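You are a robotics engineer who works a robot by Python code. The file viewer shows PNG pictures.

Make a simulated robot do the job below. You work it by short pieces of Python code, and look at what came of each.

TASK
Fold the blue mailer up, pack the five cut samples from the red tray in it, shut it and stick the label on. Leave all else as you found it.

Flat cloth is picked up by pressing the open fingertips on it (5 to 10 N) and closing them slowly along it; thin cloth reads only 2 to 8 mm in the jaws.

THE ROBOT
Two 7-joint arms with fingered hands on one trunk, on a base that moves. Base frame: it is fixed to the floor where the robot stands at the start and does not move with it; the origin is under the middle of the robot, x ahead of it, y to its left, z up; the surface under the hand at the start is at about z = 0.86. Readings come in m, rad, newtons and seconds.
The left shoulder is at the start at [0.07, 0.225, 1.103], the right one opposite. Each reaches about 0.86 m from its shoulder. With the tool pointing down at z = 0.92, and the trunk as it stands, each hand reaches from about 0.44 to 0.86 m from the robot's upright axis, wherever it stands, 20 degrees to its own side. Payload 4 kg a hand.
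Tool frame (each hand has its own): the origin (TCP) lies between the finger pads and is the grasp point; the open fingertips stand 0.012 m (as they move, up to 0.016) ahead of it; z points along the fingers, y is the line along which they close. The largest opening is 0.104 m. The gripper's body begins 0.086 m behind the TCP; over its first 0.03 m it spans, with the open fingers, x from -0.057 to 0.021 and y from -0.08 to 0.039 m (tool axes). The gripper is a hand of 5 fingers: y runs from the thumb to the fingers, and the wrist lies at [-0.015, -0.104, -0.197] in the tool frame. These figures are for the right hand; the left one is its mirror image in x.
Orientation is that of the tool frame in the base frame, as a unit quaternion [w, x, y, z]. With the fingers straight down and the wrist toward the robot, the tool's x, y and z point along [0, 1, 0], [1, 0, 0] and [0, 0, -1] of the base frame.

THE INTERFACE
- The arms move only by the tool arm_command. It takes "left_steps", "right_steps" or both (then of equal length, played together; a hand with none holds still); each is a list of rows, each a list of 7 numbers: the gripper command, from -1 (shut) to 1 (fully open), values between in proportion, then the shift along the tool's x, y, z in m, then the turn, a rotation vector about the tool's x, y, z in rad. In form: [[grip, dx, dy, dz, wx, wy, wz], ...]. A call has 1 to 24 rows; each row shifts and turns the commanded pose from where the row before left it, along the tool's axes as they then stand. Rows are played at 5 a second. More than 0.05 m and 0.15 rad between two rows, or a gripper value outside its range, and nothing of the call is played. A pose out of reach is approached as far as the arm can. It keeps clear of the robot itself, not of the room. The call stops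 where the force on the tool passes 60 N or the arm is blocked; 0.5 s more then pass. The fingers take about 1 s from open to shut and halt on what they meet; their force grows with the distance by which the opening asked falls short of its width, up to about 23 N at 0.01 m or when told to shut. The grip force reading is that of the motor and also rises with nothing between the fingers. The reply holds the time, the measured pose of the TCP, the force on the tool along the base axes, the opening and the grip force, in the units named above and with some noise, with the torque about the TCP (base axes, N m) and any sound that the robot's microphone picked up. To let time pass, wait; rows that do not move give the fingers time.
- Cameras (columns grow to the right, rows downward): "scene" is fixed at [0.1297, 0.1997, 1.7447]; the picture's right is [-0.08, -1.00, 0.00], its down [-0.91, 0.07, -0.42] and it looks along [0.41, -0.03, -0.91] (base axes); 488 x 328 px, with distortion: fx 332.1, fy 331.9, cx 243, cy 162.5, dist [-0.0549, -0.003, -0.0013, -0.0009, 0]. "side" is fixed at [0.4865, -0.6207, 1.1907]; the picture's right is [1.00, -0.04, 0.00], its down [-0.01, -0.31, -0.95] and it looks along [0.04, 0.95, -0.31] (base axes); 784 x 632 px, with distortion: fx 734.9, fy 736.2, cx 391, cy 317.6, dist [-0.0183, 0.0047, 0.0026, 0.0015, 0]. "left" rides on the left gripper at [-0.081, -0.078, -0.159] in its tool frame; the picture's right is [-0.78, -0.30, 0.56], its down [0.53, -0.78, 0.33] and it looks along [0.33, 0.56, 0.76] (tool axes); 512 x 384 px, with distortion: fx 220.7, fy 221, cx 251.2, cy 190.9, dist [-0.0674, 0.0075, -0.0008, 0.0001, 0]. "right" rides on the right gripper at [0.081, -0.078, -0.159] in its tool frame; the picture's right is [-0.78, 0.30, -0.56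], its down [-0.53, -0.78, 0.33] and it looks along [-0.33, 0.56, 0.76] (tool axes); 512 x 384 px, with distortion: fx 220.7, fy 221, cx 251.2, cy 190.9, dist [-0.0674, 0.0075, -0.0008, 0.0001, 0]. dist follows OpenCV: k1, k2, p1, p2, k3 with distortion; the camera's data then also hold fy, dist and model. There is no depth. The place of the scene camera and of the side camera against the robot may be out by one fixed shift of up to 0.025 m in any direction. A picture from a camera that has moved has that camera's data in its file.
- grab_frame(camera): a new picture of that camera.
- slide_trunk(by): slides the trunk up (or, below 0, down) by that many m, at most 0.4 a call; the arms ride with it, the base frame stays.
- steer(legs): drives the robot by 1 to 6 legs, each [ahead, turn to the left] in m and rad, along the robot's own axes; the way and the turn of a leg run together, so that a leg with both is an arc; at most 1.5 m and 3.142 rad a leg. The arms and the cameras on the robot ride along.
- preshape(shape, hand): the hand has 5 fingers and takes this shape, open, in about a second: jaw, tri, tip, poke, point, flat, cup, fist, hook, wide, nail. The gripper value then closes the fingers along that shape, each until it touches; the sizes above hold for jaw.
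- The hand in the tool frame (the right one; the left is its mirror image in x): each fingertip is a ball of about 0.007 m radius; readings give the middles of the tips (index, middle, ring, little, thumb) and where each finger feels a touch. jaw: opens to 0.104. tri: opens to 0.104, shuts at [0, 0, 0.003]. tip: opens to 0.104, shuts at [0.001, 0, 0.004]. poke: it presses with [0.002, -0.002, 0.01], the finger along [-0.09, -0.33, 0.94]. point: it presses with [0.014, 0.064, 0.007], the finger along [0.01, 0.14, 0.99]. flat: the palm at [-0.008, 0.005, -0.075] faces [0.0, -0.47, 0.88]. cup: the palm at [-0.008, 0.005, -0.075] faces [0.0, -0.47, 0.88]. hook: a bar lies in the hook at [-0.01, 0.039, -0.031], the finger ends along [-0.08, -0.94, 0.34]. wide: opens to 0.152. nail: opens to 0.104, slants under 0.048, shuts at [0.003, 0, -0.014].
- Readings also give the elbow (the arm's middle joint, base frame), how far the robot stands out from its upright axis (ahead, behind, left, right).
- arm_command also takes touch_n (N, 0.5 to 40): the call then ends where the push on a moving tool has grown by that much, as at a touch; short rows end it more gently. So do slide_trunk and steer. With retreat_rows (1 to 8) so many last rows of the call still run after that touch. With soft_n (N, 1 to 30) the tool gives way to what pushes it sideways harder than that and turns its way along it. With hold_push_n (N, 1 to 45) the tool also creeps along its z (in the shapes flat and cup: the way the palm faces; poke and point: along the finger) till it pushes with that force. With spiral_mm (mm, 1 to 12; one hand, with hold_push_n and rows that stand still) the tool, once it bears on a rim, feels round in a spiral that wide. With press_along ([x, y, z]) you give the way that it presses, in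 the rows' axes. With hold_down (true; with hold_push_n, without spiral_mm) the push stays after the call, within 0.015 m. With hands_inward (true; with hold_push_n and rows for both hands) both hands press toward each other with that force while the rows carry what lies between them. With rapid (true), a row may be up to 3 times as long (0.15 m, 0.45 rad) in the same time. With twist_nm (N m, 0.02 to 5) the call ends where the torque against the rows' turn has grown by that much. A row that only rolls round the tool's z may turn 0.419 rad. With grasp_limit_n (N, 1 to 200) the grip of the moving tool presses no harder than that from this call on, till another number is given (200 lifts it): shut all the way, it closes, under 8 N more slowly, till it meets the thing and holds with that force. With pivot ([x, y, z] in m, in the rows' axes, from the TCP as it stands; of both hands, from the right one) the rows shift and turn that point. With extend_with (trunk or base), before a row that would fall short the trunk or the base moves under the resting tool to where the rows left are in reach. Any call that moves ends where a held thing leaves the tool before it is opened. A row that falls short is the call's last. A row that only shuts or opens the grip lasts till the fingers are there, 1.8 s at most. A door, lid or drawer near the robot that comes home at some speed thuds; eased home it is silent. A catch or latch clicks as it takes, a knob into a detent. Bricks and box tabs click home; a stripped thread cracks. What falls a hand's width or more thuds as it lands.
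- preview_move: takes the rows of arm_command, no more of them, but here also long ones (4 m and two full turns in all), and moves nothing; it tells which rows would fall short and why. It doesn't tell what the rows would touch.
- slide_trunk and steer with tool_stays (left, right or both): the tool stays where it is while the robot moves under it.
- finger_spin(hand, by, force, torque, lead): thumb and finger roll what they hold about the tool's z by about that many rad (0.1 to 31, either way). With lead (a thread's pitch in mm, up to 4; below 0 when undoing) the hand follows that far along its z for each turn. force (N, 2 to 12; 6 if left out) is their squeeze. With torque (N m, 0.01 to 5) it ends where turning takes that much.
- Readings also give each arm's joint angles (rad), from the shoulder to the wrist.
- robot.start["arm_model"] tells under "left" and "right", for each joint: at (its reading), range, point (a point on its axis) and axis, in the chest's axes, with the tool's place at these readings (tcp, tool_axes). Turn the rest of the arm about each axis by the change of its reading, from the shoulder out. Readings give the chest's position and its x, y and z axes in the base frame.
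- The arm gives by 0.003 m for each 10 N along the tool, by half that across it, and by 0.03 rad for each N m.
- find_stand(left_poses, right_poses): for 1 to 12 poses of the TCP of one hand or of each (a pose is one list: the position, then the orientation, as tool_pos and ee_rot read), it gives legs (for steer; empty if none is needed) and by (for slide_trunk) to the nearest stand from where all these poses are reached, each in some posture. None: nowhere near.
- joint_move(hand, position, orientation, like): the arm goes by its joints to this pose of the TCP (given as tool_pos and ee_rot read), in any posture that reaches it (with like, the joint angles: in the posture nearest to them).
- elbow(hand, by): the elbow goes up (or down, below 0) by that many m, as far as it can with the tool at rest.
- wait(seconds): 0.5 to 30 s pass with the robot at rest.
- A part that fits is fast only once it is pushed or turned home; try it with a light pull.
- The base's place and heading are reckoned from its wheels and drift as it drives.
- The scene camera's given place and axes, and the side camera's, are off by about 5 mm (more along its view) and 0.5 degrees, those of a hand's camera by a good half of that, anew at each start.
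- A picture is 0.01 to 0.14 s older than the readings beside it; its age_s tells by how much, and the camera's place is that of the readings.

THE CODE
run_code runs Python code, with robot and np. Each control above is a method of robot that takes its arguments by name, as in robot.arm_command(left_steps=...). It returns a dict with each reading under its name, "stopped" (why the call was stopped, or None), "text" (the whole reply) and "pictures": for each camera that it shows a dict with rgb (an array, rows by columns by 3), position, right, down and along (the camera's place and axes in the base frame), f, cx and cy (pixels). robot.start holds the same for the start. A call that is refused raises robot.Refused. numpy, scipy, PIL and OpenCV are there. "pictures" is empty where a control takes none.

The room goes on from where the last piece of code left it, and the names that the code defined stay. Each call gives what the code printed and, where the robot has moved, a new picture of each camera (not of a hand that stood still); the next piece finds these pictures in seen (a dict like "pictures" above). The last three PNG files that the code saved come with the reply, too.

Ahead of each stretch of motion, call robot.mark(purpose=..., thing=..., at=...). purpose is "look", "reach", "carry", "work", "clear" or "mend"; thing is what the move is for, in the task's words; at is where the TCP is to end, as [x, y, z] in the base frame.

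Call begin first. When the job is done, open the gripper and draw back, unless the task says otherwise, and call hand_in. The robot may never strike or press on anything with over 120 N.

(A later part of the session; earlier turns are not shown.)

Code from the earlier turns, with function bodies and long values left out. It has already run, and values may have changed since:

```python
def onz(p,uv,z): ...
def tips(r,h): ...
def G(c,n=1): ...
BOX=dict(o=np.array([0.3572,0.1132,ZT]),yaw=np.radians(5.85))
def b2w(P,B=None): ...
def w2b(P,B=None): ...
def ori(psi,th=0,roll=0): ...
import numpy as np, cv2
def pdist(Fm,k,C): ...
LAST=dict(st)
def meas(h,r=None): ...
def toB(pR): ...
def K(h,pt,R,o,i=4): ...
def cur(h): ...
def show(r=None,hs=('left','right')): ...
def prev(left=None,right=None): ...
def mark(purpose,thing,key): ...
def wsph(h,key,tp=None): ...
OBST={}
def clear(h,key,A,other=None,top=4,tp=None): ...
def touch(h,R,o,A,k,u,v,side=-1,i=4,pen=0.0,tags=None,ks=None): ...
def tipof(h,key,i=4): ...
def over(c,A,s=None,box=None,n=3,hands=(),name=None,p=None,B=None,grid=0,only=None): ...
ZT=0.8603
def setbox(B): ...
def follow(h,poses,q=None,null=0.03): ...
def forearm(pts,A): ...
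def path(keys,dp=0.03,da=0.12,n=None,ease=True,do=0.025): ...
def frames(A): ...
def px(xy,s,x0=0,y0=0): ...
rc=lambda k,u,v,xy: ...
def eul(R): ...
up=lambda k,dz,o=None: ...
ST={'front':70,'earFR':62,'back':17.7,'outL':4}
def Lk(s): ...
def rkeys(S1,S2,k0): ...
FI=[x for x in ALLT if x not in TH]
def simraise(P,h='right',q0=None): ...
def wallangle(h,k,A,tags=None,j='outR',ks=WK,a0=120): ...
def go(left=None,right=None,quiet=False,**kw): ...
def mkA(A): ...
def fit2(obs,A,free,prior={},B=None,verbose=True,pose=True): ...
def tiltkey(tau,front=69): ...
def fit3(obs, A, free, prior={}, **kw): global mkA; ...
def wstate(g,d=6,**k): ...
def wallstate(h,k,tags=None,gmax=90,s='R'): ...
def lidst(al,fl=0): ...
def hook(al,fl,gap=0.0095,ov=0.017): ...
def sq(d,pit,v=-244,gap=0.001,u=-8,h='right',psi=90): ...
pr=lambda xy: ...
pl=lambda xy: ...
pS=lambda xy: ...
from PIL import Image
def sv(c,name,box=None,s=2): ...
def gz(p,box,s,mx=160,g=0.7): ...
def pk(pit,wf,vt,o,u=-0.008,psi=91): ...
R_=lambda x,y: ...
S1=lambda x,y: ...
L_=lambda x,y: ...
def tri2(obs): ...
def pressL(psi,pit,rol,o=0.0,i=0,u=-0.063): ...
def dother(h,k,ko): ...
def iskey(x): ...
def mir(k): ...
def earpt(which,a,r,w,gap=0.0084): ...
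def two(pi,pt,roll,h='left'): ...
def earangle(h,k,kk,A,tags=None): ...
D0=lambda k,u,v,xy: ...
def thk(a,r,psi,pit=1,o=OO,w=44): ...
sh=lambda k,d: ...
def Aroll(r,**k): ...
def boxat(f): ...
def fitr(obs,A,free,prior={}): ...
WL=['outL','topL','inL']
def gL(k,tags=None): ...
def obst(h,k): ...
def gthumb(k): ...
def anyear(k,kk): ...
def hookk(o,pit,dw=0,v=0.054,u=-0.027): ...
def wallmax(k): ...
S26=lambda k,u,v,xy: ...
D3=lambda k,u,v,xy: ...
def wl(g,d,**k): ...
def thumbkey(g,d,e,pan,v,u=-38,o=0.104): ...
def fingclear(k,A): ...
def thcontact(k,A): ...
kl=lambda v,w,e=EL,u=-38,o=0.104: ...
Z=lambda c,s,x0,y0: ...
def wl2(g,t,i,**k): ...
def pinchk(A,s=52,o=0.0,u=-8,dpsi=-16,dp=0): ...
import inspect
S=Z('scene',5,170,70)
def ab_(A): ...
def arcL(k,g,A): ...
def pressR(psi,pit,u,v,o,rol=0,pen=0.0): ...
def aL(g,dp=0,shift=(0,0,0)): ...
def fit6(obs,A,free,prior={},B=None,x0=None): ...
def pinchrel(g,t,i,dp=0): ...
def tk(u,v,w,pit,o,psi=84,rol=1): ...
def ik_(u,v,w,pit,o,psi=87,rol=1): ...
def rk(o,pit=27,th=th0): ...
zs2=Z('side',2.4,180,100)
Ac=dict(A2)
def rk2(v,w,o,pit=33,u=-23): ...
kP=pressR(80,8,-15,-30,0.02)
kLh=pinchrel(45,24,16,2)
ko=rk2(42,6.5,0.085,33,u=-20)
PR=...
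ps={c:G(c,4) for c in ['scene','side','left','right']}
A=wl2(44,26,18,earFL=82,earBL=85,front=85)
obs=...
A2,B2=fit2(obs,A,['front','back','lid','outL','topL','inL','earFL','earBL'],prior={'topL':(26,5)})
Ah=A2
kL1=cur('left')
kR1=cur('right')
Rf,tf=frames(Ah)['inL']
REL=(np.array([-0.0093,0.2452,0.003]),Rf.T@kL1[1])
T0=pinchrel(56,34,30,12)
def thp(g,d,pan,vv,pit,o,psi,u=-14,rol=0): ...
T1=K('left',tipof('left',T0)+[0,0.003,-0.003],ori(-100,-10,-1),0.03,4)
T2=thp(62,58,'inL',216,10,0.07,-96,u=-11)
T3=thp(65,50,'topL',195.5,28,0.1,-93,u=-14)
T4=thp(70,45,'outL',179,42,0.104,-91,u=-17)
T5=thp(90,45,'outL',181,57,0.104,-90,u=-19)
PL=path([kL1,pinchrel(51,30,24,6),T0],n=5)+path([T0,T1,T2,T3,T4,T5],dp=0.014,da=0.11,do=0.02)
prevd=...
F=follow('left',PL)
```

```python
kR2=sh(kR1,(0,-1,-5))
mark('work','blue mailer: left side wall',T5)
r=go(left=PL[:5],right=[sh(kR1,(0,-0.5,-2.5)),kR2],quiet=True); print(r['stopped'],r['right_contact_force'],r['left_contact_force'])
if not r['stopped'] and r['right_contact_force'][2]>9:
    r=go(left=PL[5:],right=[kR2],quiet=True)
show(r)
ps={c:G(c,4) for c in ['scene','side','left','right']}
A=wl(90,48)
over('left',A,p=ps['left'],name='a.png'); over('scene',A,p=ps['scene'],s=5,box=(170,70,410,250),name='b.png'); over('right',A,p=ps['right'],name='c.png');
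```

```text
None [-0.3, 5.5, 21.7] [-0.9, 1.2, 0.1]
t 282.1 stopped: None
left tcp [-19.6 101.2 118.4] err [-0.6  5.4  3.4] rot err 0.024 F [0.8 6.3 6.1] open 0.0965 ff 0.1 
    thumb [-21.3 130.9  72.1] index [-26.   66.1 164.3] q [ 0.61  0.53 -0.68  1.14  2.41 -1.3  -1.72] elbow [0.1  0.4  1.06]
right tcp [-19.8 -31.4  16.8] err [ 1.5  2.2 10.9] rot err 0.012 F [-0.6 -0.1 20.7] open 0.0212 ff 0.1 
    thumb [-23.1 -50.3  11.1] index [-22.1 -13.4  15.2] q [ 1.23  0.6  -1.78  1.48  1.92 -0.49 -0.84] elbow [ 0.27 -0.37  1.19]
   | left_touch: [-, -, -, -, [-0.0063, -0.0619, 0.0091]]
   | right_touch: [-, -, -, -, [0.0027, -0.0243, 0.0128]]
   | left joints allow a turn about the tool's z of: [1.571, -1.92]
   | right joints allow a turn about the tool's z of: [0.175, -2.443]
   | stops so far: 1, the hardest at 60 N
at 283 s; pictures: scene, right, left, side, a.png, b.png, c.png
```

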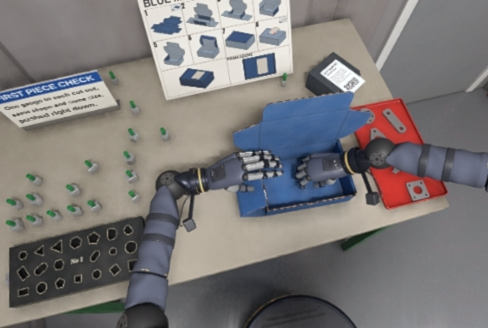

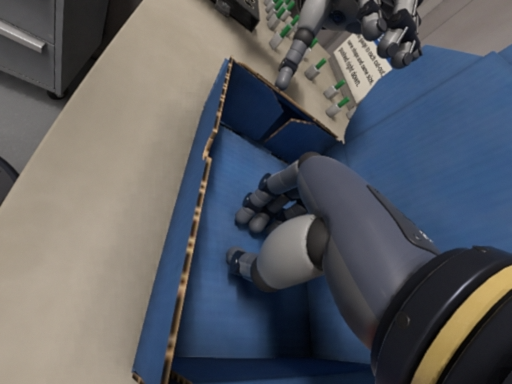

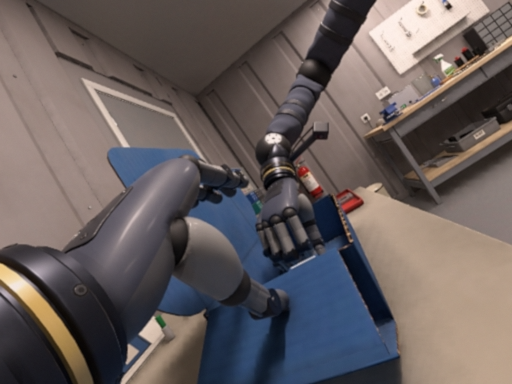

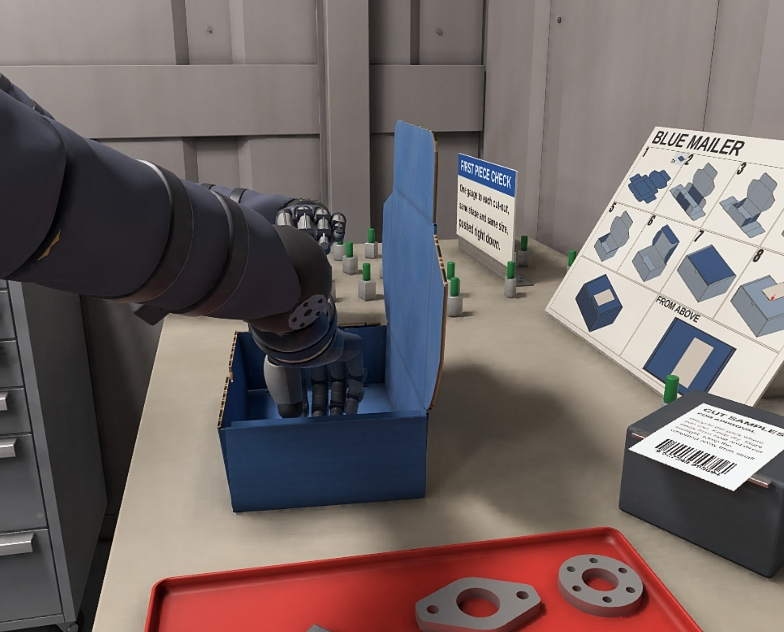

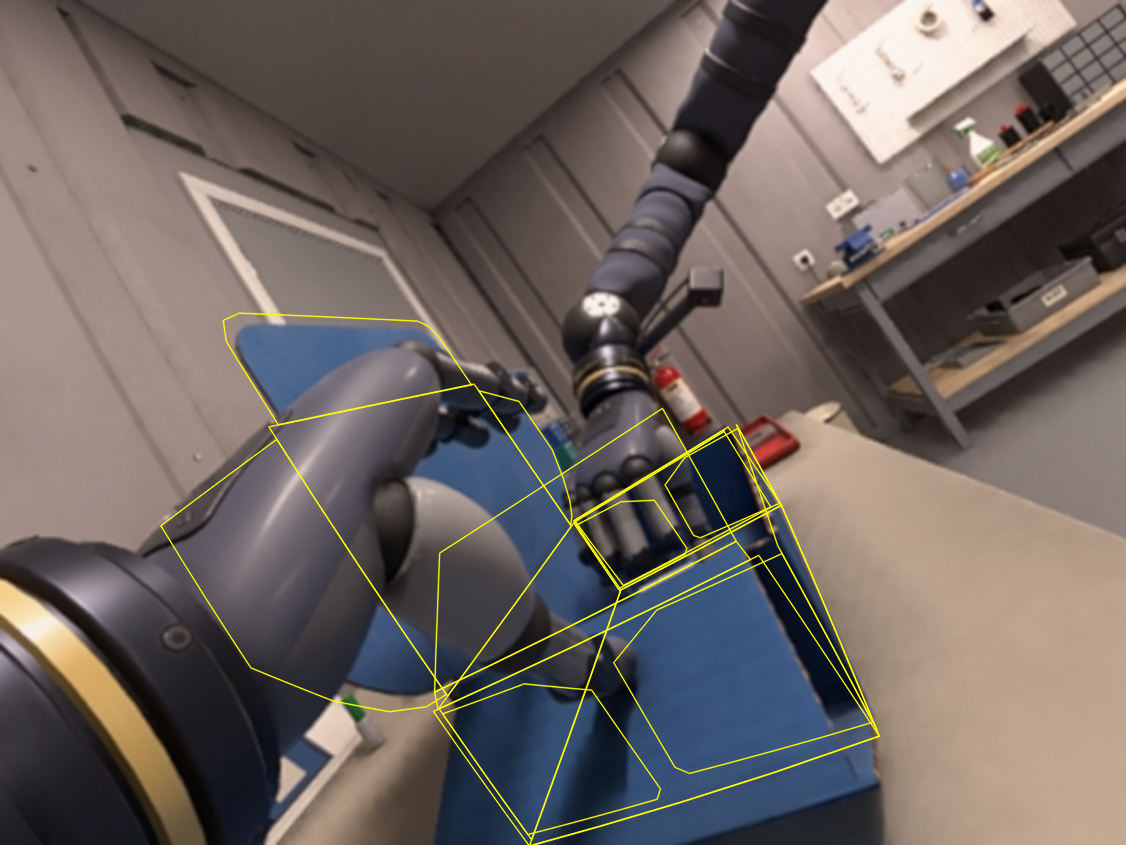

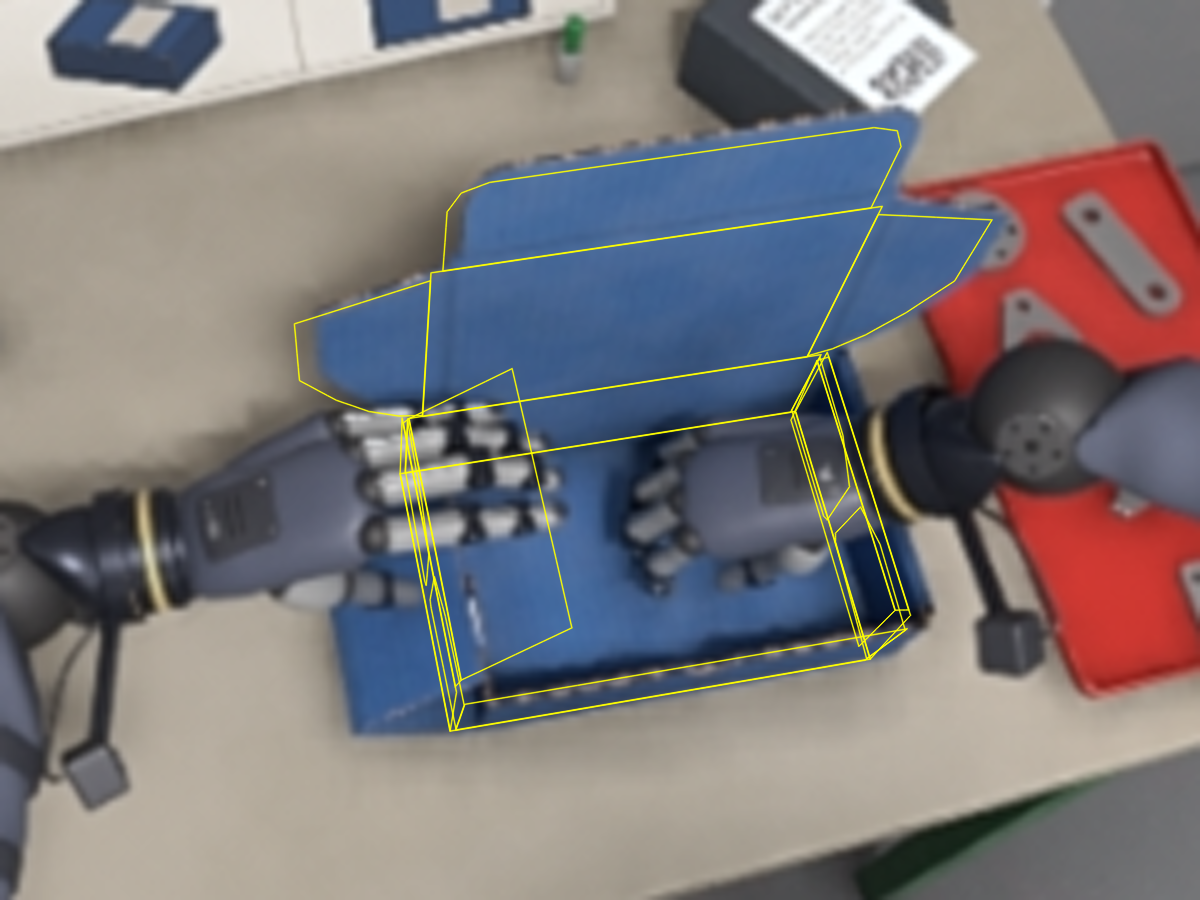

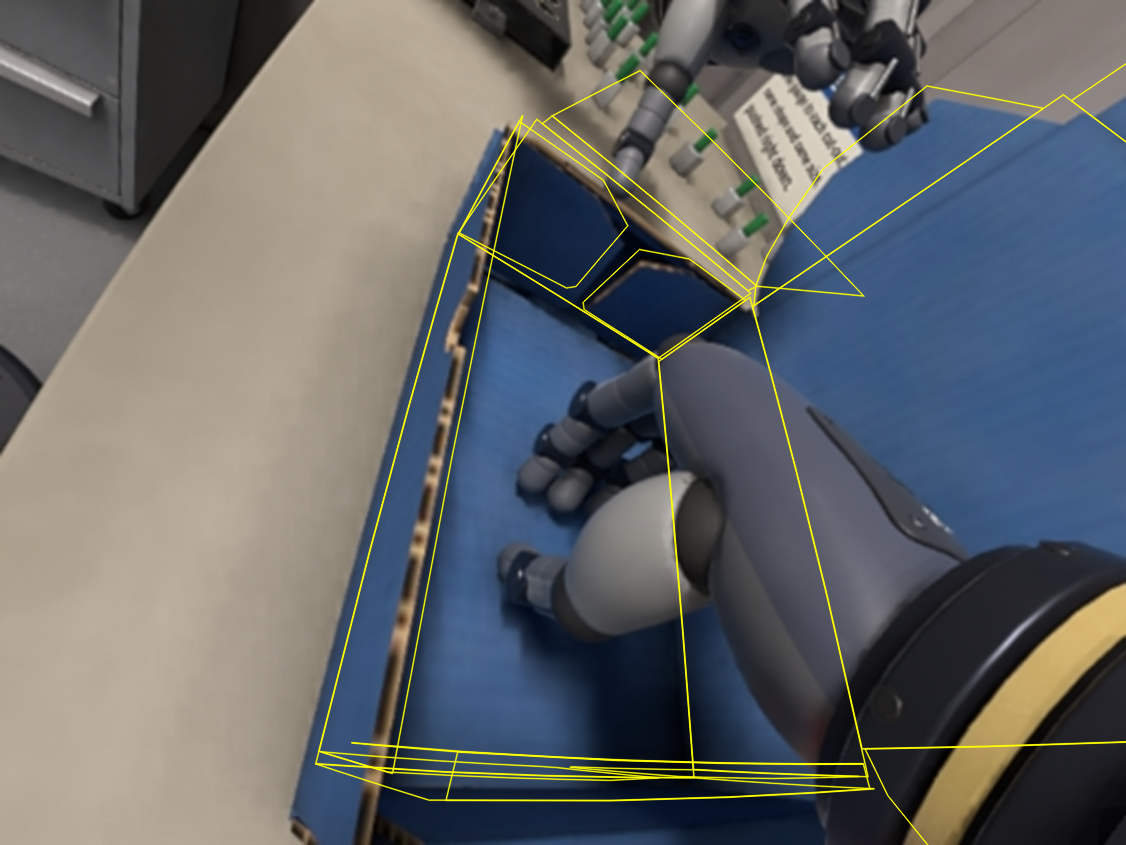

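```python
sv('side','a.png',(180,100,540,620),2.4); Image.fromarray(gz(ps['left'],(128,150,512,384),3,200,0.75)).save('b.png'); Image.fromarray(gz(ps['right'],(180,20,400,200),5,200,0.6)).save('c.png')
```

```text
at 283 s; pictures: a.png, b.png, c.png
```

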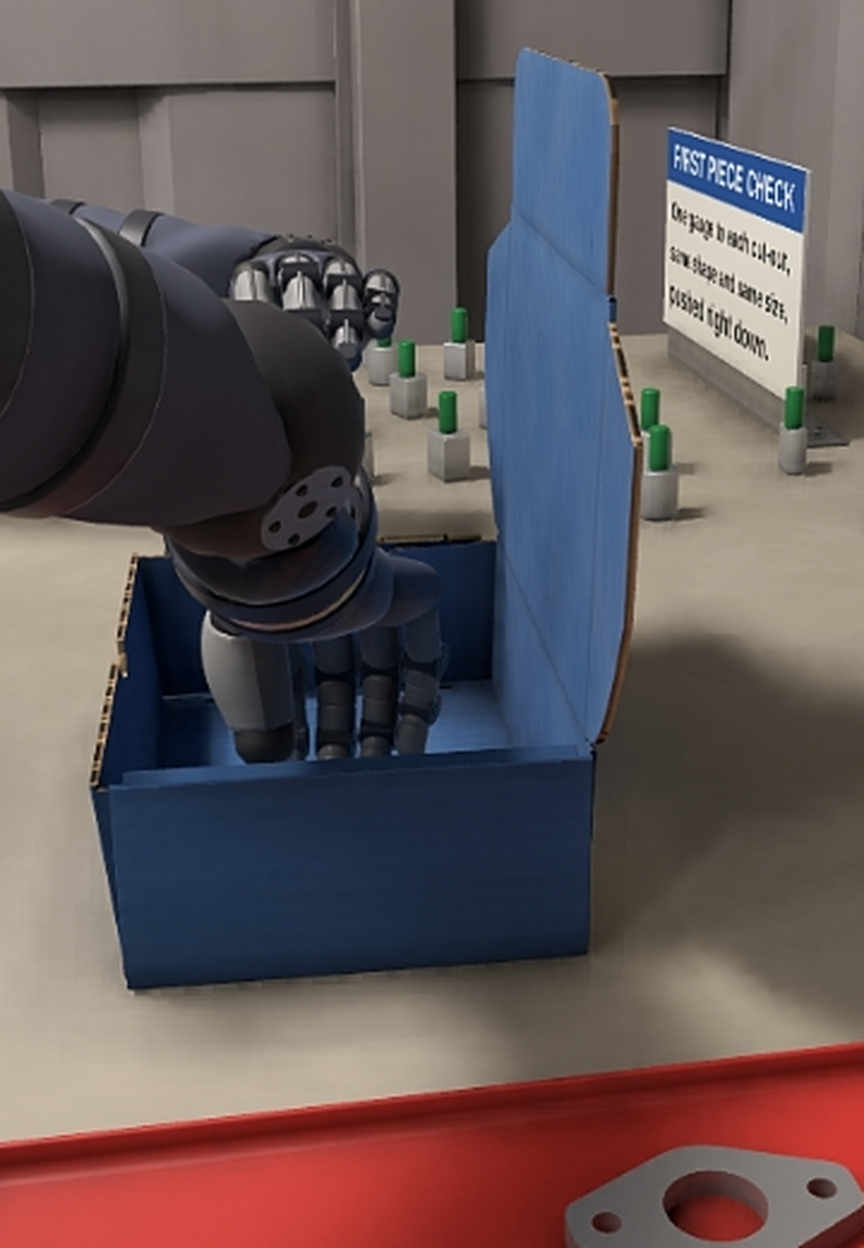

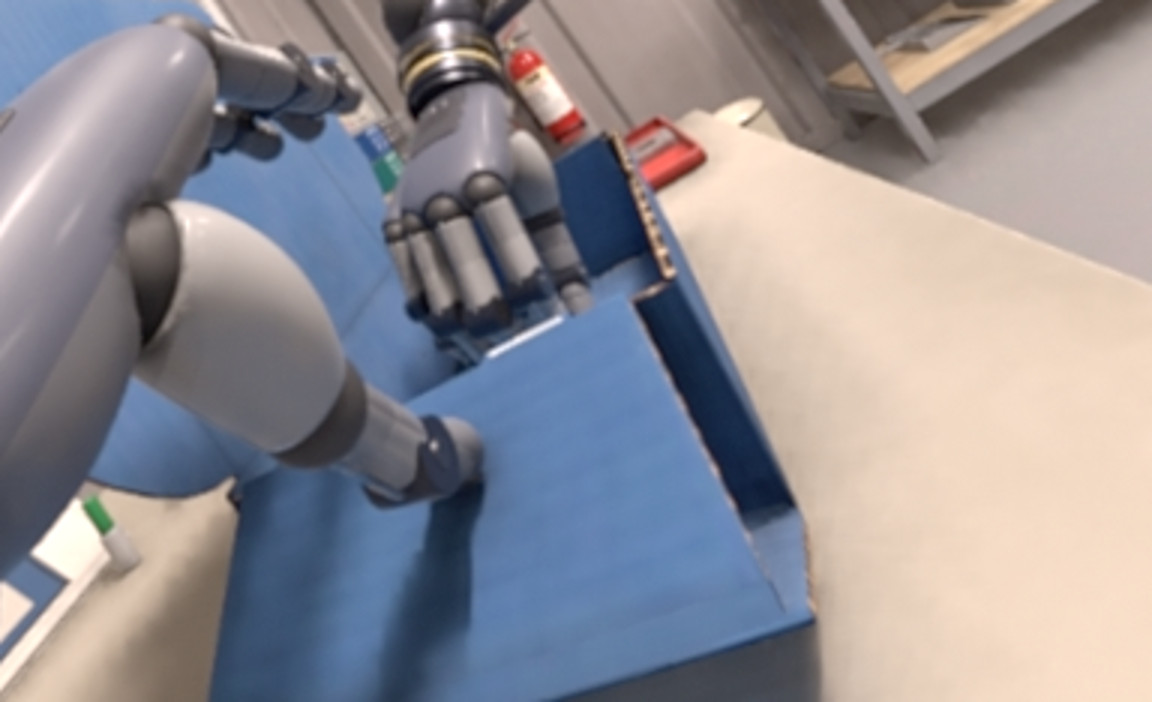

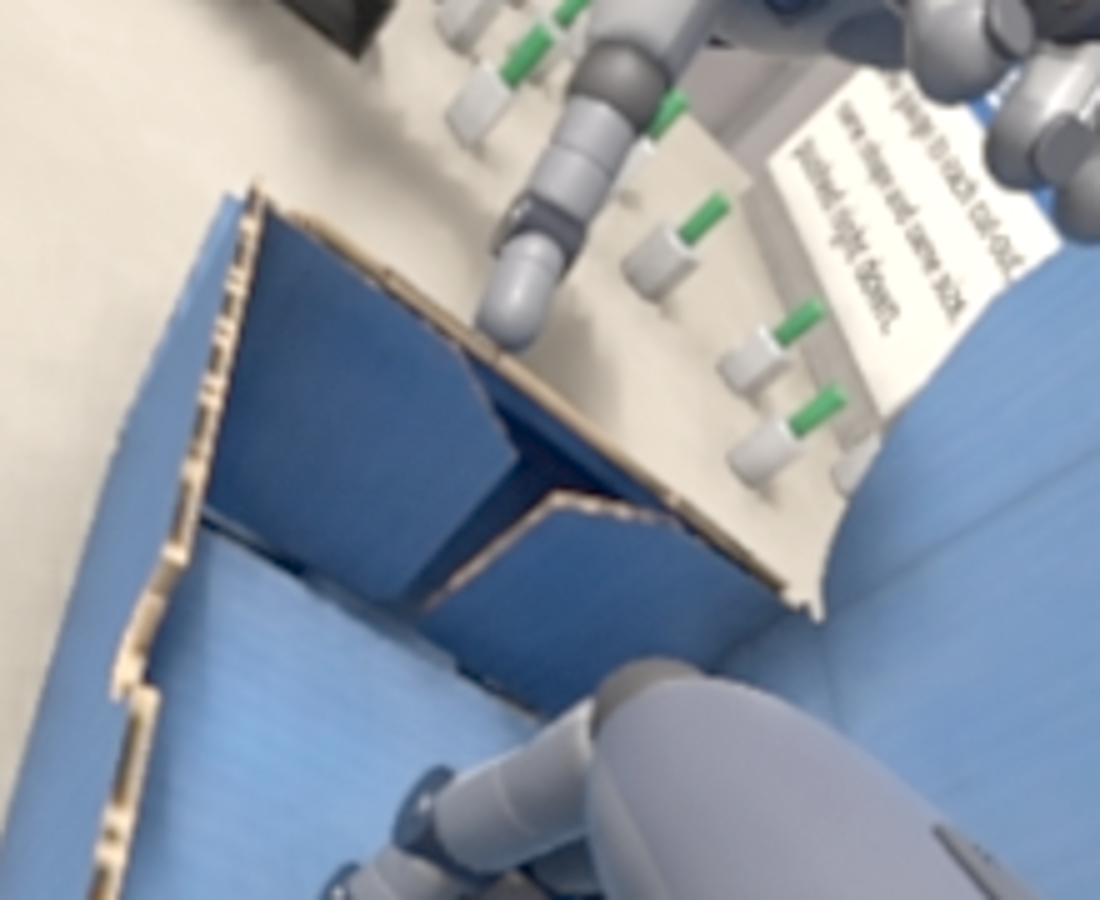

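```python
zl=Z('left',3,128,150); zr=Z('right',5,180,20)
obs=[zs2('outR',77,-192,(592,759)),zs2('base',-77,-118,(128,987)),zs2('base',77,-118,(587,952)),zs2('front',-150,-115,(94,787)),zs2('front',-150,115,(135,555)),zs2('back',150,115,(498,541)),zs2('flapR',271,-171,(637,441)),
 S('outL',-77,192,(353,733)),S('front',-150,115,(488,700)),S('flapR',271,-171,(1005,213)),S('flapL',271,171,(318,320)),
 zl('outL',-77,192,(813,618)),zl('inL',-70,268.5,(631,299)),zl('front',-150,115,(672,279)),zl('base',-77,118,(797,507)),zl('inL',70,268.5,(240,485)),
 zr('front',-150,115,(257,187)),zr('earFL',-132,187,(519,455)),zr('earBL',132,187,(556,495)),zr('earBL',82,186,(420,610)),zr('inL',-70,268.5,(297,216)),zr('outL',-77,192,(226,195)),zr('back',150,115,(817,612))]
A2,B2=fit2(obs,wl(33,125,earFL=90,earBL=90),['front','back','lid','outL','topL','inL','earFL','earBL'],prior={'topL':(62,10)},B=dict(o=b2w([2e-3,-0.011,0]),yaw=BOX['yaw']))
print(ab_(A2)); over('left',A2,p=ps['left'],name='a.png',B=B2);
```

```text
{'front': 85.1, 'back': 89.0, 'lid': 0.7, 'outL': 28.7, 'topL': 68.8, 'inL': 56.1, 'earFL': 93.0, 'earBL': 88.1} o [0.4371 0.0241 0.8603] yaw 5.61 res [-1.1 -0.6  0.4  1.  -0.2  0.9  0.1  0.3  0.5 -0.4 -0.1 -1.9 -0.   3.   0.4  0.1  0.6  0.5  1.2 -0.7 -0.   0.   0.9 -0.8 -0.8  0.2  0.8 -3.   2.8  2.   0.2  2.5  3.3
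  0.1  0.9 -0.   0.7 -1.   0.4  1.   7.7  0.3  2.1  1.5 -0.9 -1.3  0.7]
153.62732268120794
at 283 s; pictures: a.png
```

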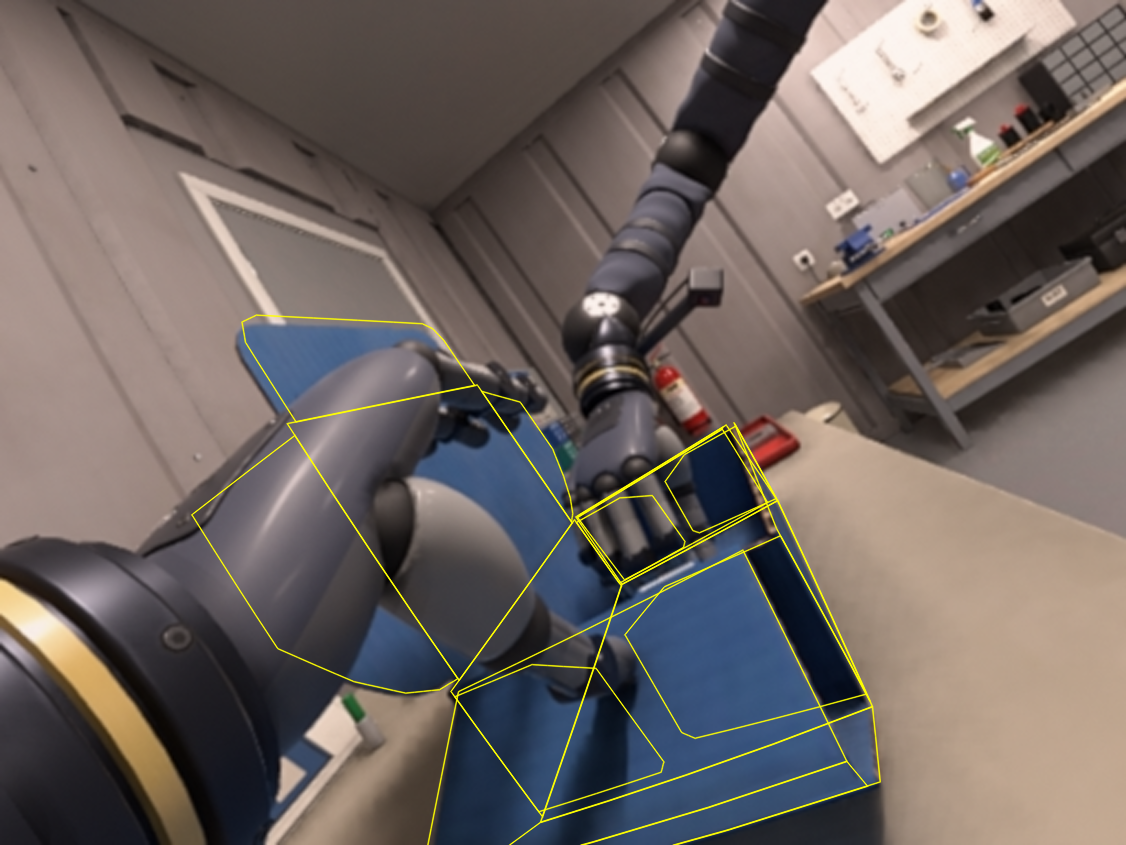

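```python
setbox(B2); Af=A2
kL1=cur('left'); kR2=cur('right'); mL=(*toB(meas('left')),0.104)
print(np.round(tipof('left',kL1)*1e3),np.round(w2b(tips(LAST,'left')[4])*1e3),eul(kL1[1]))
def tl(v,w,pit,o=0.104,u=-19,psi=-90): return K('left',np.array([u,v,w])/1e3,ori(psi,pit,0),o,4)
def tw(g,r,pit,gap=0.0,o=0.104,u=-19):
    a=np.radians(g); n=8.4+gap; return tl(118+r*np.cos(a)+n*np.sin(a),1.4+r*np.sin(a)-n*np.cos(a),pit,o,u)
keysA=[kL1,tl(144,79,58),tl(155,92,59),tl(177,96,60),tl(192,82,61),tl(196,55,62),tl(192,33,63),tw(34,62,63,gap=5)]
PA=path(keysA,dp=0.016)
keysB=[PA[-1],tw(40,61,63),tw(50,61,62),tw(62,61,59),tw(76,61,55),tw(89,61,52)]
PB=path(keysB,dp=0.008)
for i,k in enumerate(PA): print(i,np.round(tipof('left',k)*1e3),np.round(tipof('left',k,1)*1e3),clear('left',k,wl(37,60),top=4),obst('left',k))
for k,g in zip(keysB[1:],[40,50,62,76,89]): print(g,np.round(tipof('left',k)*1e3),clear('left',k,wl(g,58),top=7))
F=follow('left',PA+PB); print(max(f[1] for f in F),[np.round(F[i][0],2) for i in (len(PA)-1,-1)]); print(np.round(b2w(F[len(PA)-1][2]),3))
prev(left=PA+PB)
```

```text
[-17. 139.  64.] [-19. 143.  72.] [-90.7  57.    0. ]
0 [-18. 141.  71.] [ -8.  75. 169.] inL/thumb2 -10 inL/thumb3 11 earFL/thumb3 17 earBL/thumb3 29 pins/wrist 97 table/thumb3 61
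1 [-19. 147.  84.] [ -8.  83. 183.] inL/thumb2 -9 inL/thumb3 3 earFL/thumb3 26 topL/thumb3 36 pins/wrist 98 table/thumb3 74
2 [-19. 157.  93.] [ -8.  94. 193.] inL/thumb2 -9 inL/thumb3 -8 topL/thumb3 36 earFL/thumb3 39 pins/wrist 94 table/thumb3 83
3 [-19. 170.  96.] [ -8. 109. 196.] inL/thumb3 -8 inL/thumb2 3 topL/thumb3 33 outL/thumb3 39 pins/wrist 85 table/thumb3 86
4 [-19. 184.  93.] [ -8. 124. 195.] inL/thumb3 0 inL/thumb2 16 topL/thumb3 31 outL/thumb3 37 pins/wrist 73 table/thumb3 83
5 [-19. 192.  81.] [ -8. 133. 184.] inL/thumb3 7 topL/thumb3 23 inL/thumb2 23 outL/thumb3 30 pins/wrist 56 table/thumb3 71
6 [-19. 195.  67.] [ -8. 137. 170.] inL/thumb3 9 topL/thumb3 14 outL/thumb3 21 inL/thumb2 25 pins/wrist 41 table/thumb3 57
7 [-19. 196.  52.] [ -8. 139. 155.] inL/thumb3 8 topL/thumb3 8 outL/thumb3 12 inL/thumb2 24 pins/wrist 28 table/thumb3 42
8 [-19. 193.  37.] [ -8. 138. 141.] topL/thumb3 10 outL/thumb3 10 inL/thumb3 12 inL/thumb2 20 pins/wrist 20 table/thumb3 27
9 [-19. 184.  27.] [ -8. 129. 131.] outL/thumb3 9 topL/thumb3 9 inL/thumb3 12 topL/thumb2 12 pins/wrist 24 table/thumb3 17
10 [-19. 177.  25.] [ -8. 122. 129.] outL/thumb3 5 topL/thumb3 5 topL/thumb2 6 outL/thumb2 7 pins/wrist 30 table/thumb3 15
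40 [-19. 170.  34.] outL/thumb3 -2 topL/thumb3 -2 topL/thumb2 0 inL/thumb2 0 inL/thumb3 1 outL/thumb2 2 table/thumb3 24
50 [-19. 164.  43.] outL/thumb3 0 topL/thumb3 0 topL/thumb2 3 inL/thumb2 4 inL/thumb3 4 outL/thumb2 4 table/thumb3 33
62 [-19. 154.  51.] outL/thumb3 -0 topL/thumb3 2 topL/thumb2 6 outL/thumb2 7 inL/thumb3 7 inL/thumb2 7 earFL/thumb3 30
76 [-19. 141.  59.] outL/thumb3 0 topL/thumb3 4 topL/thumb2 9 outL/thumb2 9 inL/thumb3 10 inL/thumb2 11 earFL/thumb3 16
89 [-19. 127.  62.] outL/thumb3 -0 earFL/thumb3 3 topL/thumb3 6 topL/thumb2 12 outL/thumb2 12 inL/thumb3 13 inL/thumb2 15
8.042692038619189e-16 [array([ 0.55,  0.35, -0.3 ,  0.83,  2.2 , -1.64, -1.81]), array([ 0.5 ,  0.33, -0.32,  1.19,  1.98, -1.42, -1.53])]
[[-0.057  0.158  1.284]
 [-0.064  0.227  1.284]
 [-0.019  0.266  1.205]
 [ 0.103  0.351  1.027]
 [ 0.194  0.372  0.986]
 [ 0.396  0.397  0.935]
 [ 0.402  0.343  0.945]]
every row is in reach
left fingertips at the last pose, as now bent (base frame): [[0.405, 0.075, 1.014], [0.422, 0.075, 1.014], [0.439, 0.079, 1.017], [0.452, 0.098, 1.027], [0.403, 0.148, 0.925]]
at 285 s; pictures: scene, side
```

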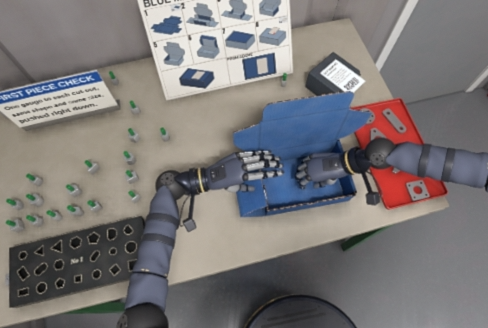

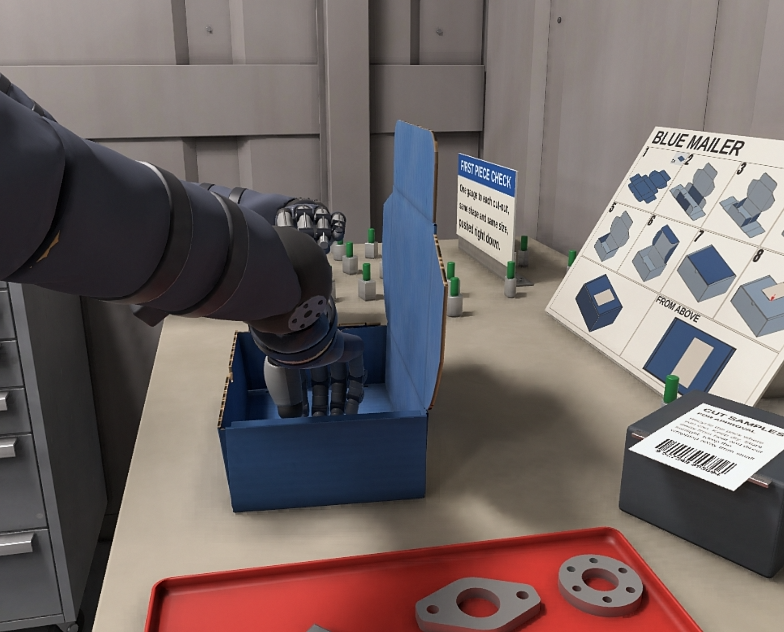

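```python
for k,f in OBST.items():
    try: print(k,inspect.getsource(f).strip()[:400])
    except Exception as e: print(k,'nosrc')
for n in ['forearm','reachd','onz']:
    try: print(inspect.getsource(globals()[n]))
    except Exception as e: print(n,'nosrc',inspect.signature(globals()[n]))
ps['scene']=G('scene',6); sv('scene','a.png',(0,110,260,328),4.5)
```

```text
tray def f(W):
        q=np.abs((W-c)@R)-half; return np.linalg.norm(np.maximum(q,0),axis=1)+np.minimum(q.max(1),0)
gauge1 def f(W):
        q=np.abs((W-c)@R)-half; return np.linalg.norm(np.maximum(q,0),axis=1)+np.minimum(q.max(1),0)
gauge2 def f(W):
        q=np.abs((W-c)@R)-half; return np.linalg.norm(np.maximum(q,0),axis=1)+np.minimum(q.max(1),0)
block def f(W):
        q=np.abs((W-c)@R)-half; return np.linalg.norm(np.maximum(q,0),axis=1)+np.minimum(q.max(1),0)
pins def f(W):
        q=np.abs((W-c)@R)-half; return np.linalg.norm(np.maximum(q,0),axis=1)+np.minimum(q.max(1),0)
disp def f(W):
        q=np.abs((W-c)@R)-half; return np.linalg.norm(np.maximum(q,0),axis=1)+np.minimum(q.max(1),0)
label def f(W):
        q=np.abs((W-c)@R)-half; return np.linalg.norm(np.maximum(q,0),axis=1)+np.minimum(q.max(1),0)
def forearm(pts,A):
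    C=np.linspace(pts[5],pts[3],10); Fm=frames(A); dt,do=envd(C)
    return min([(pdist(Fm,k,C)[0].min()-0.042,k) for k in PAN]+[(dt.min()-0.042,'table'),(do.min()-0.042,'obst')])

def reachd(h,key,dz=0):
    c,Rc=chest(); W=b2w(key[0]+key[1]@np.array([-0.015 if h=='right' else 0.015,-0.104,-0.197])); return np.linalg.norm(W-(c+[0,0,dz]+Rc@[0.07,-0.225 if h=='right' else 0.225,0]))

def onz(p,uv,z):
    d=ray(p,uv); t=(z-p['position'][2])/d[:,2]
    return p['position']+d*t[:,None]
at 288 s; pictures: a.png
```

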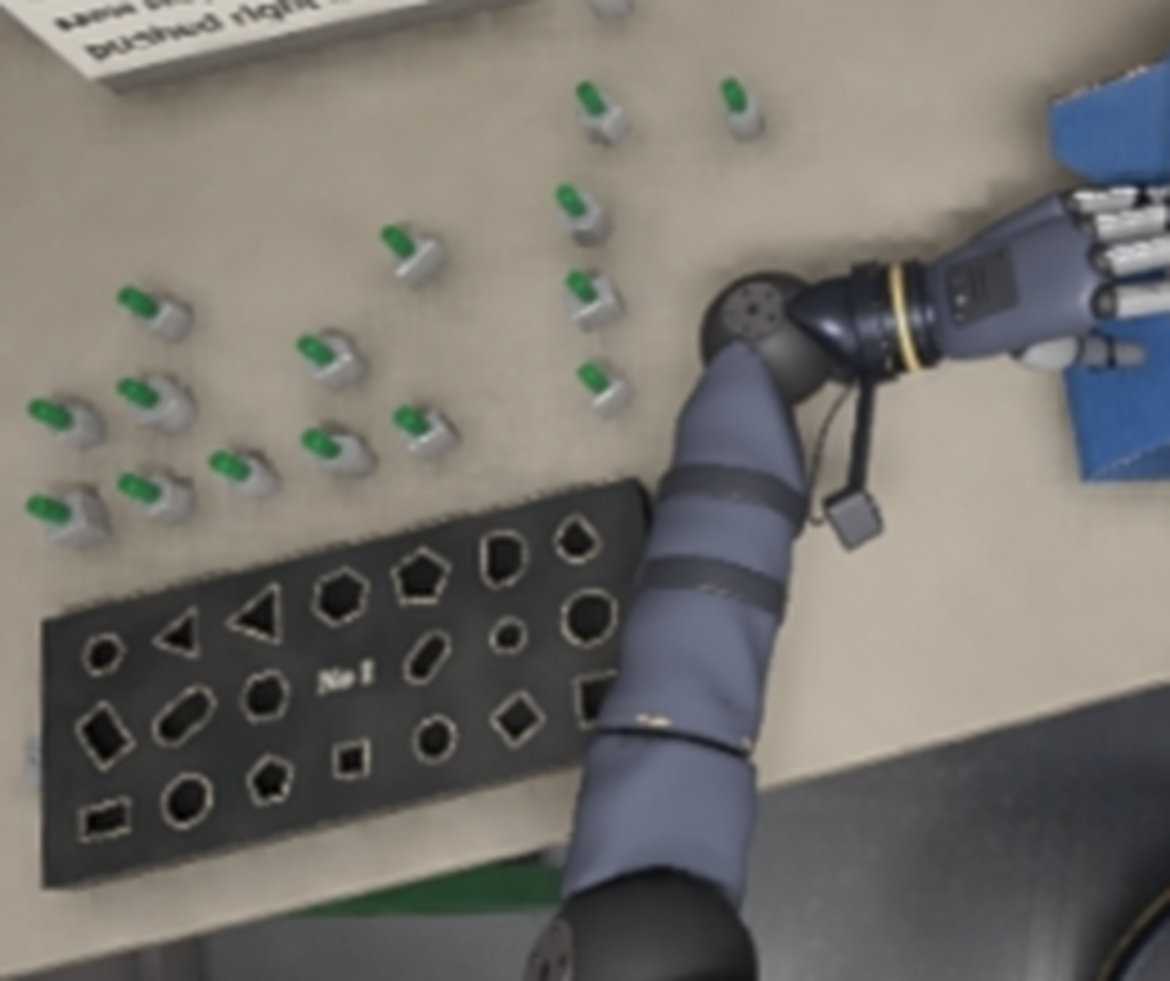

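```python
P_=lambda xy,z:onz(ps['scene'],np.array([px(xy,4.5,0,110)]),z)[0]
for nm,xy,z in [('pinA base',(610,402),ZT+0.005),('pinA top',(588,373),ZT+0.055),('pinB',(600,312),ZT+0.005),('pinC',(592,228),ZT+0.005),('gauge1',(750,125),ZT+0.005),('block corner top',(637,480),ZT+0.04),('block corner top',(637,480),ZT+0.03),('block corner bottom',(652,493),ZT)]: print(nm,np.round(P_(xy,z),3))
for k in ['block','pins']:
    f=OBST[k]; print(k,{n:np.round(c.cell_contents,3) for n,c in zip(f.__code__.co_freevars,f.__closure__) if n!='R'})
print([ '%.0f %s'%(forearm(f[2],wl(37,60))[0]*1e3,forearm(f[2],wl(37,60))[1]) for f in F[:13]])
print([np.round(b2w(f[2][5]),3) for f in F[6:11]])
```

```text
pinA base [0.423 0.484 0.865]
pinA top [0.425 0.482 0.915]
pinB [0.484 0.493 0.865]
pinC [0.543 0.502 0.865]
gauge1 [0.609 0.4   0.865]
block corner top [0.363 0.455 0.9  ]
block corner top [0.366 0.458 0.89 ]
block corner bottom [0.366 0.458 0.86 ]
block {'c': array([0.278, 0.593, 0.873]), 'half': array([0.08 , 0.15 , 0.015])}
pins {'c': array([0.489, 0.69 , 0.887]), 'half': array([0.13 , 0.2  , 0.029])}
['98 table', '102 obst', '99 obst', '90 obst', '77 obst', '61 obst', '46 obst', '33 obst', '24 obst', '28 obst', '33 table', '36 table', '42 table']
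[array([0.395, 0.414, 0.982]), array([0.395, 0.415, 0.965]), array([0.395, 0.413, 0.948]), array([0.396, 0.404, 0.937]), array([0.396, 0.397, 0.935])]
at 288 s; pictures: none, as the robot has not moved
```

```python
mark('reach','blue mailer: left side wall',PA[-1])
r=go(left=PA,right=[kR2])
ps={c:G(c,4) for c in ['scene','side','left','right']}
A=wl(37,60,earFL=80,earBL=84)
over('left',A,p=ps['left'],name='a.png'); over('scene',A,p=ps['scene'],s=5,box=(120,70,360,250),name='b.png'); over('right',A,p=ps['right'],s=5,box=(180,0,400,180),name='c.png');
```

```text
t 290.6 stopped: None
left tcp [-19.9 151.1  77.9] err [-0.9 -0.8 -0.5] rot err 0.010 F [ 0.7  0.4 -0.1] open 0.1009 ff 0.0 
    thumb [-19.8 175.8  24.5] index [-26.5 121.9 127.7] q [ 0.59  0.44 -0.57  0.83  2.44 -1.56 -1.88] elbow [0.11 0.37 1.04]
right tcp [-18.7 -21.9  17.1] err [ 2.5 -0.9 11.2] rot err 0.012 F [-1.  -3.  21.2] open 0.0195 ff 0.1 
    thumb [-22.6 -37.7  12.1] index [-20.8  -3.9  15.5] q [ 1.23  0.61 -1.78  1.48  1.92 -0.49 -0.84] elbow [ 0.26 -0.37  1.19]
   | right_touch: [-, -, -, -, [0.004, -0.0203, 0.0119]]
   | left joints allow a turn about the tool's z of: [1.047, -1.571]
   | right joints allow a turn about the tool's z of: [0.175, -2.443]
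   | stops so far: 1, the hardest at 60 N
at 291 s; pictures: scene, left, side, a.png, b.png, c.png
```

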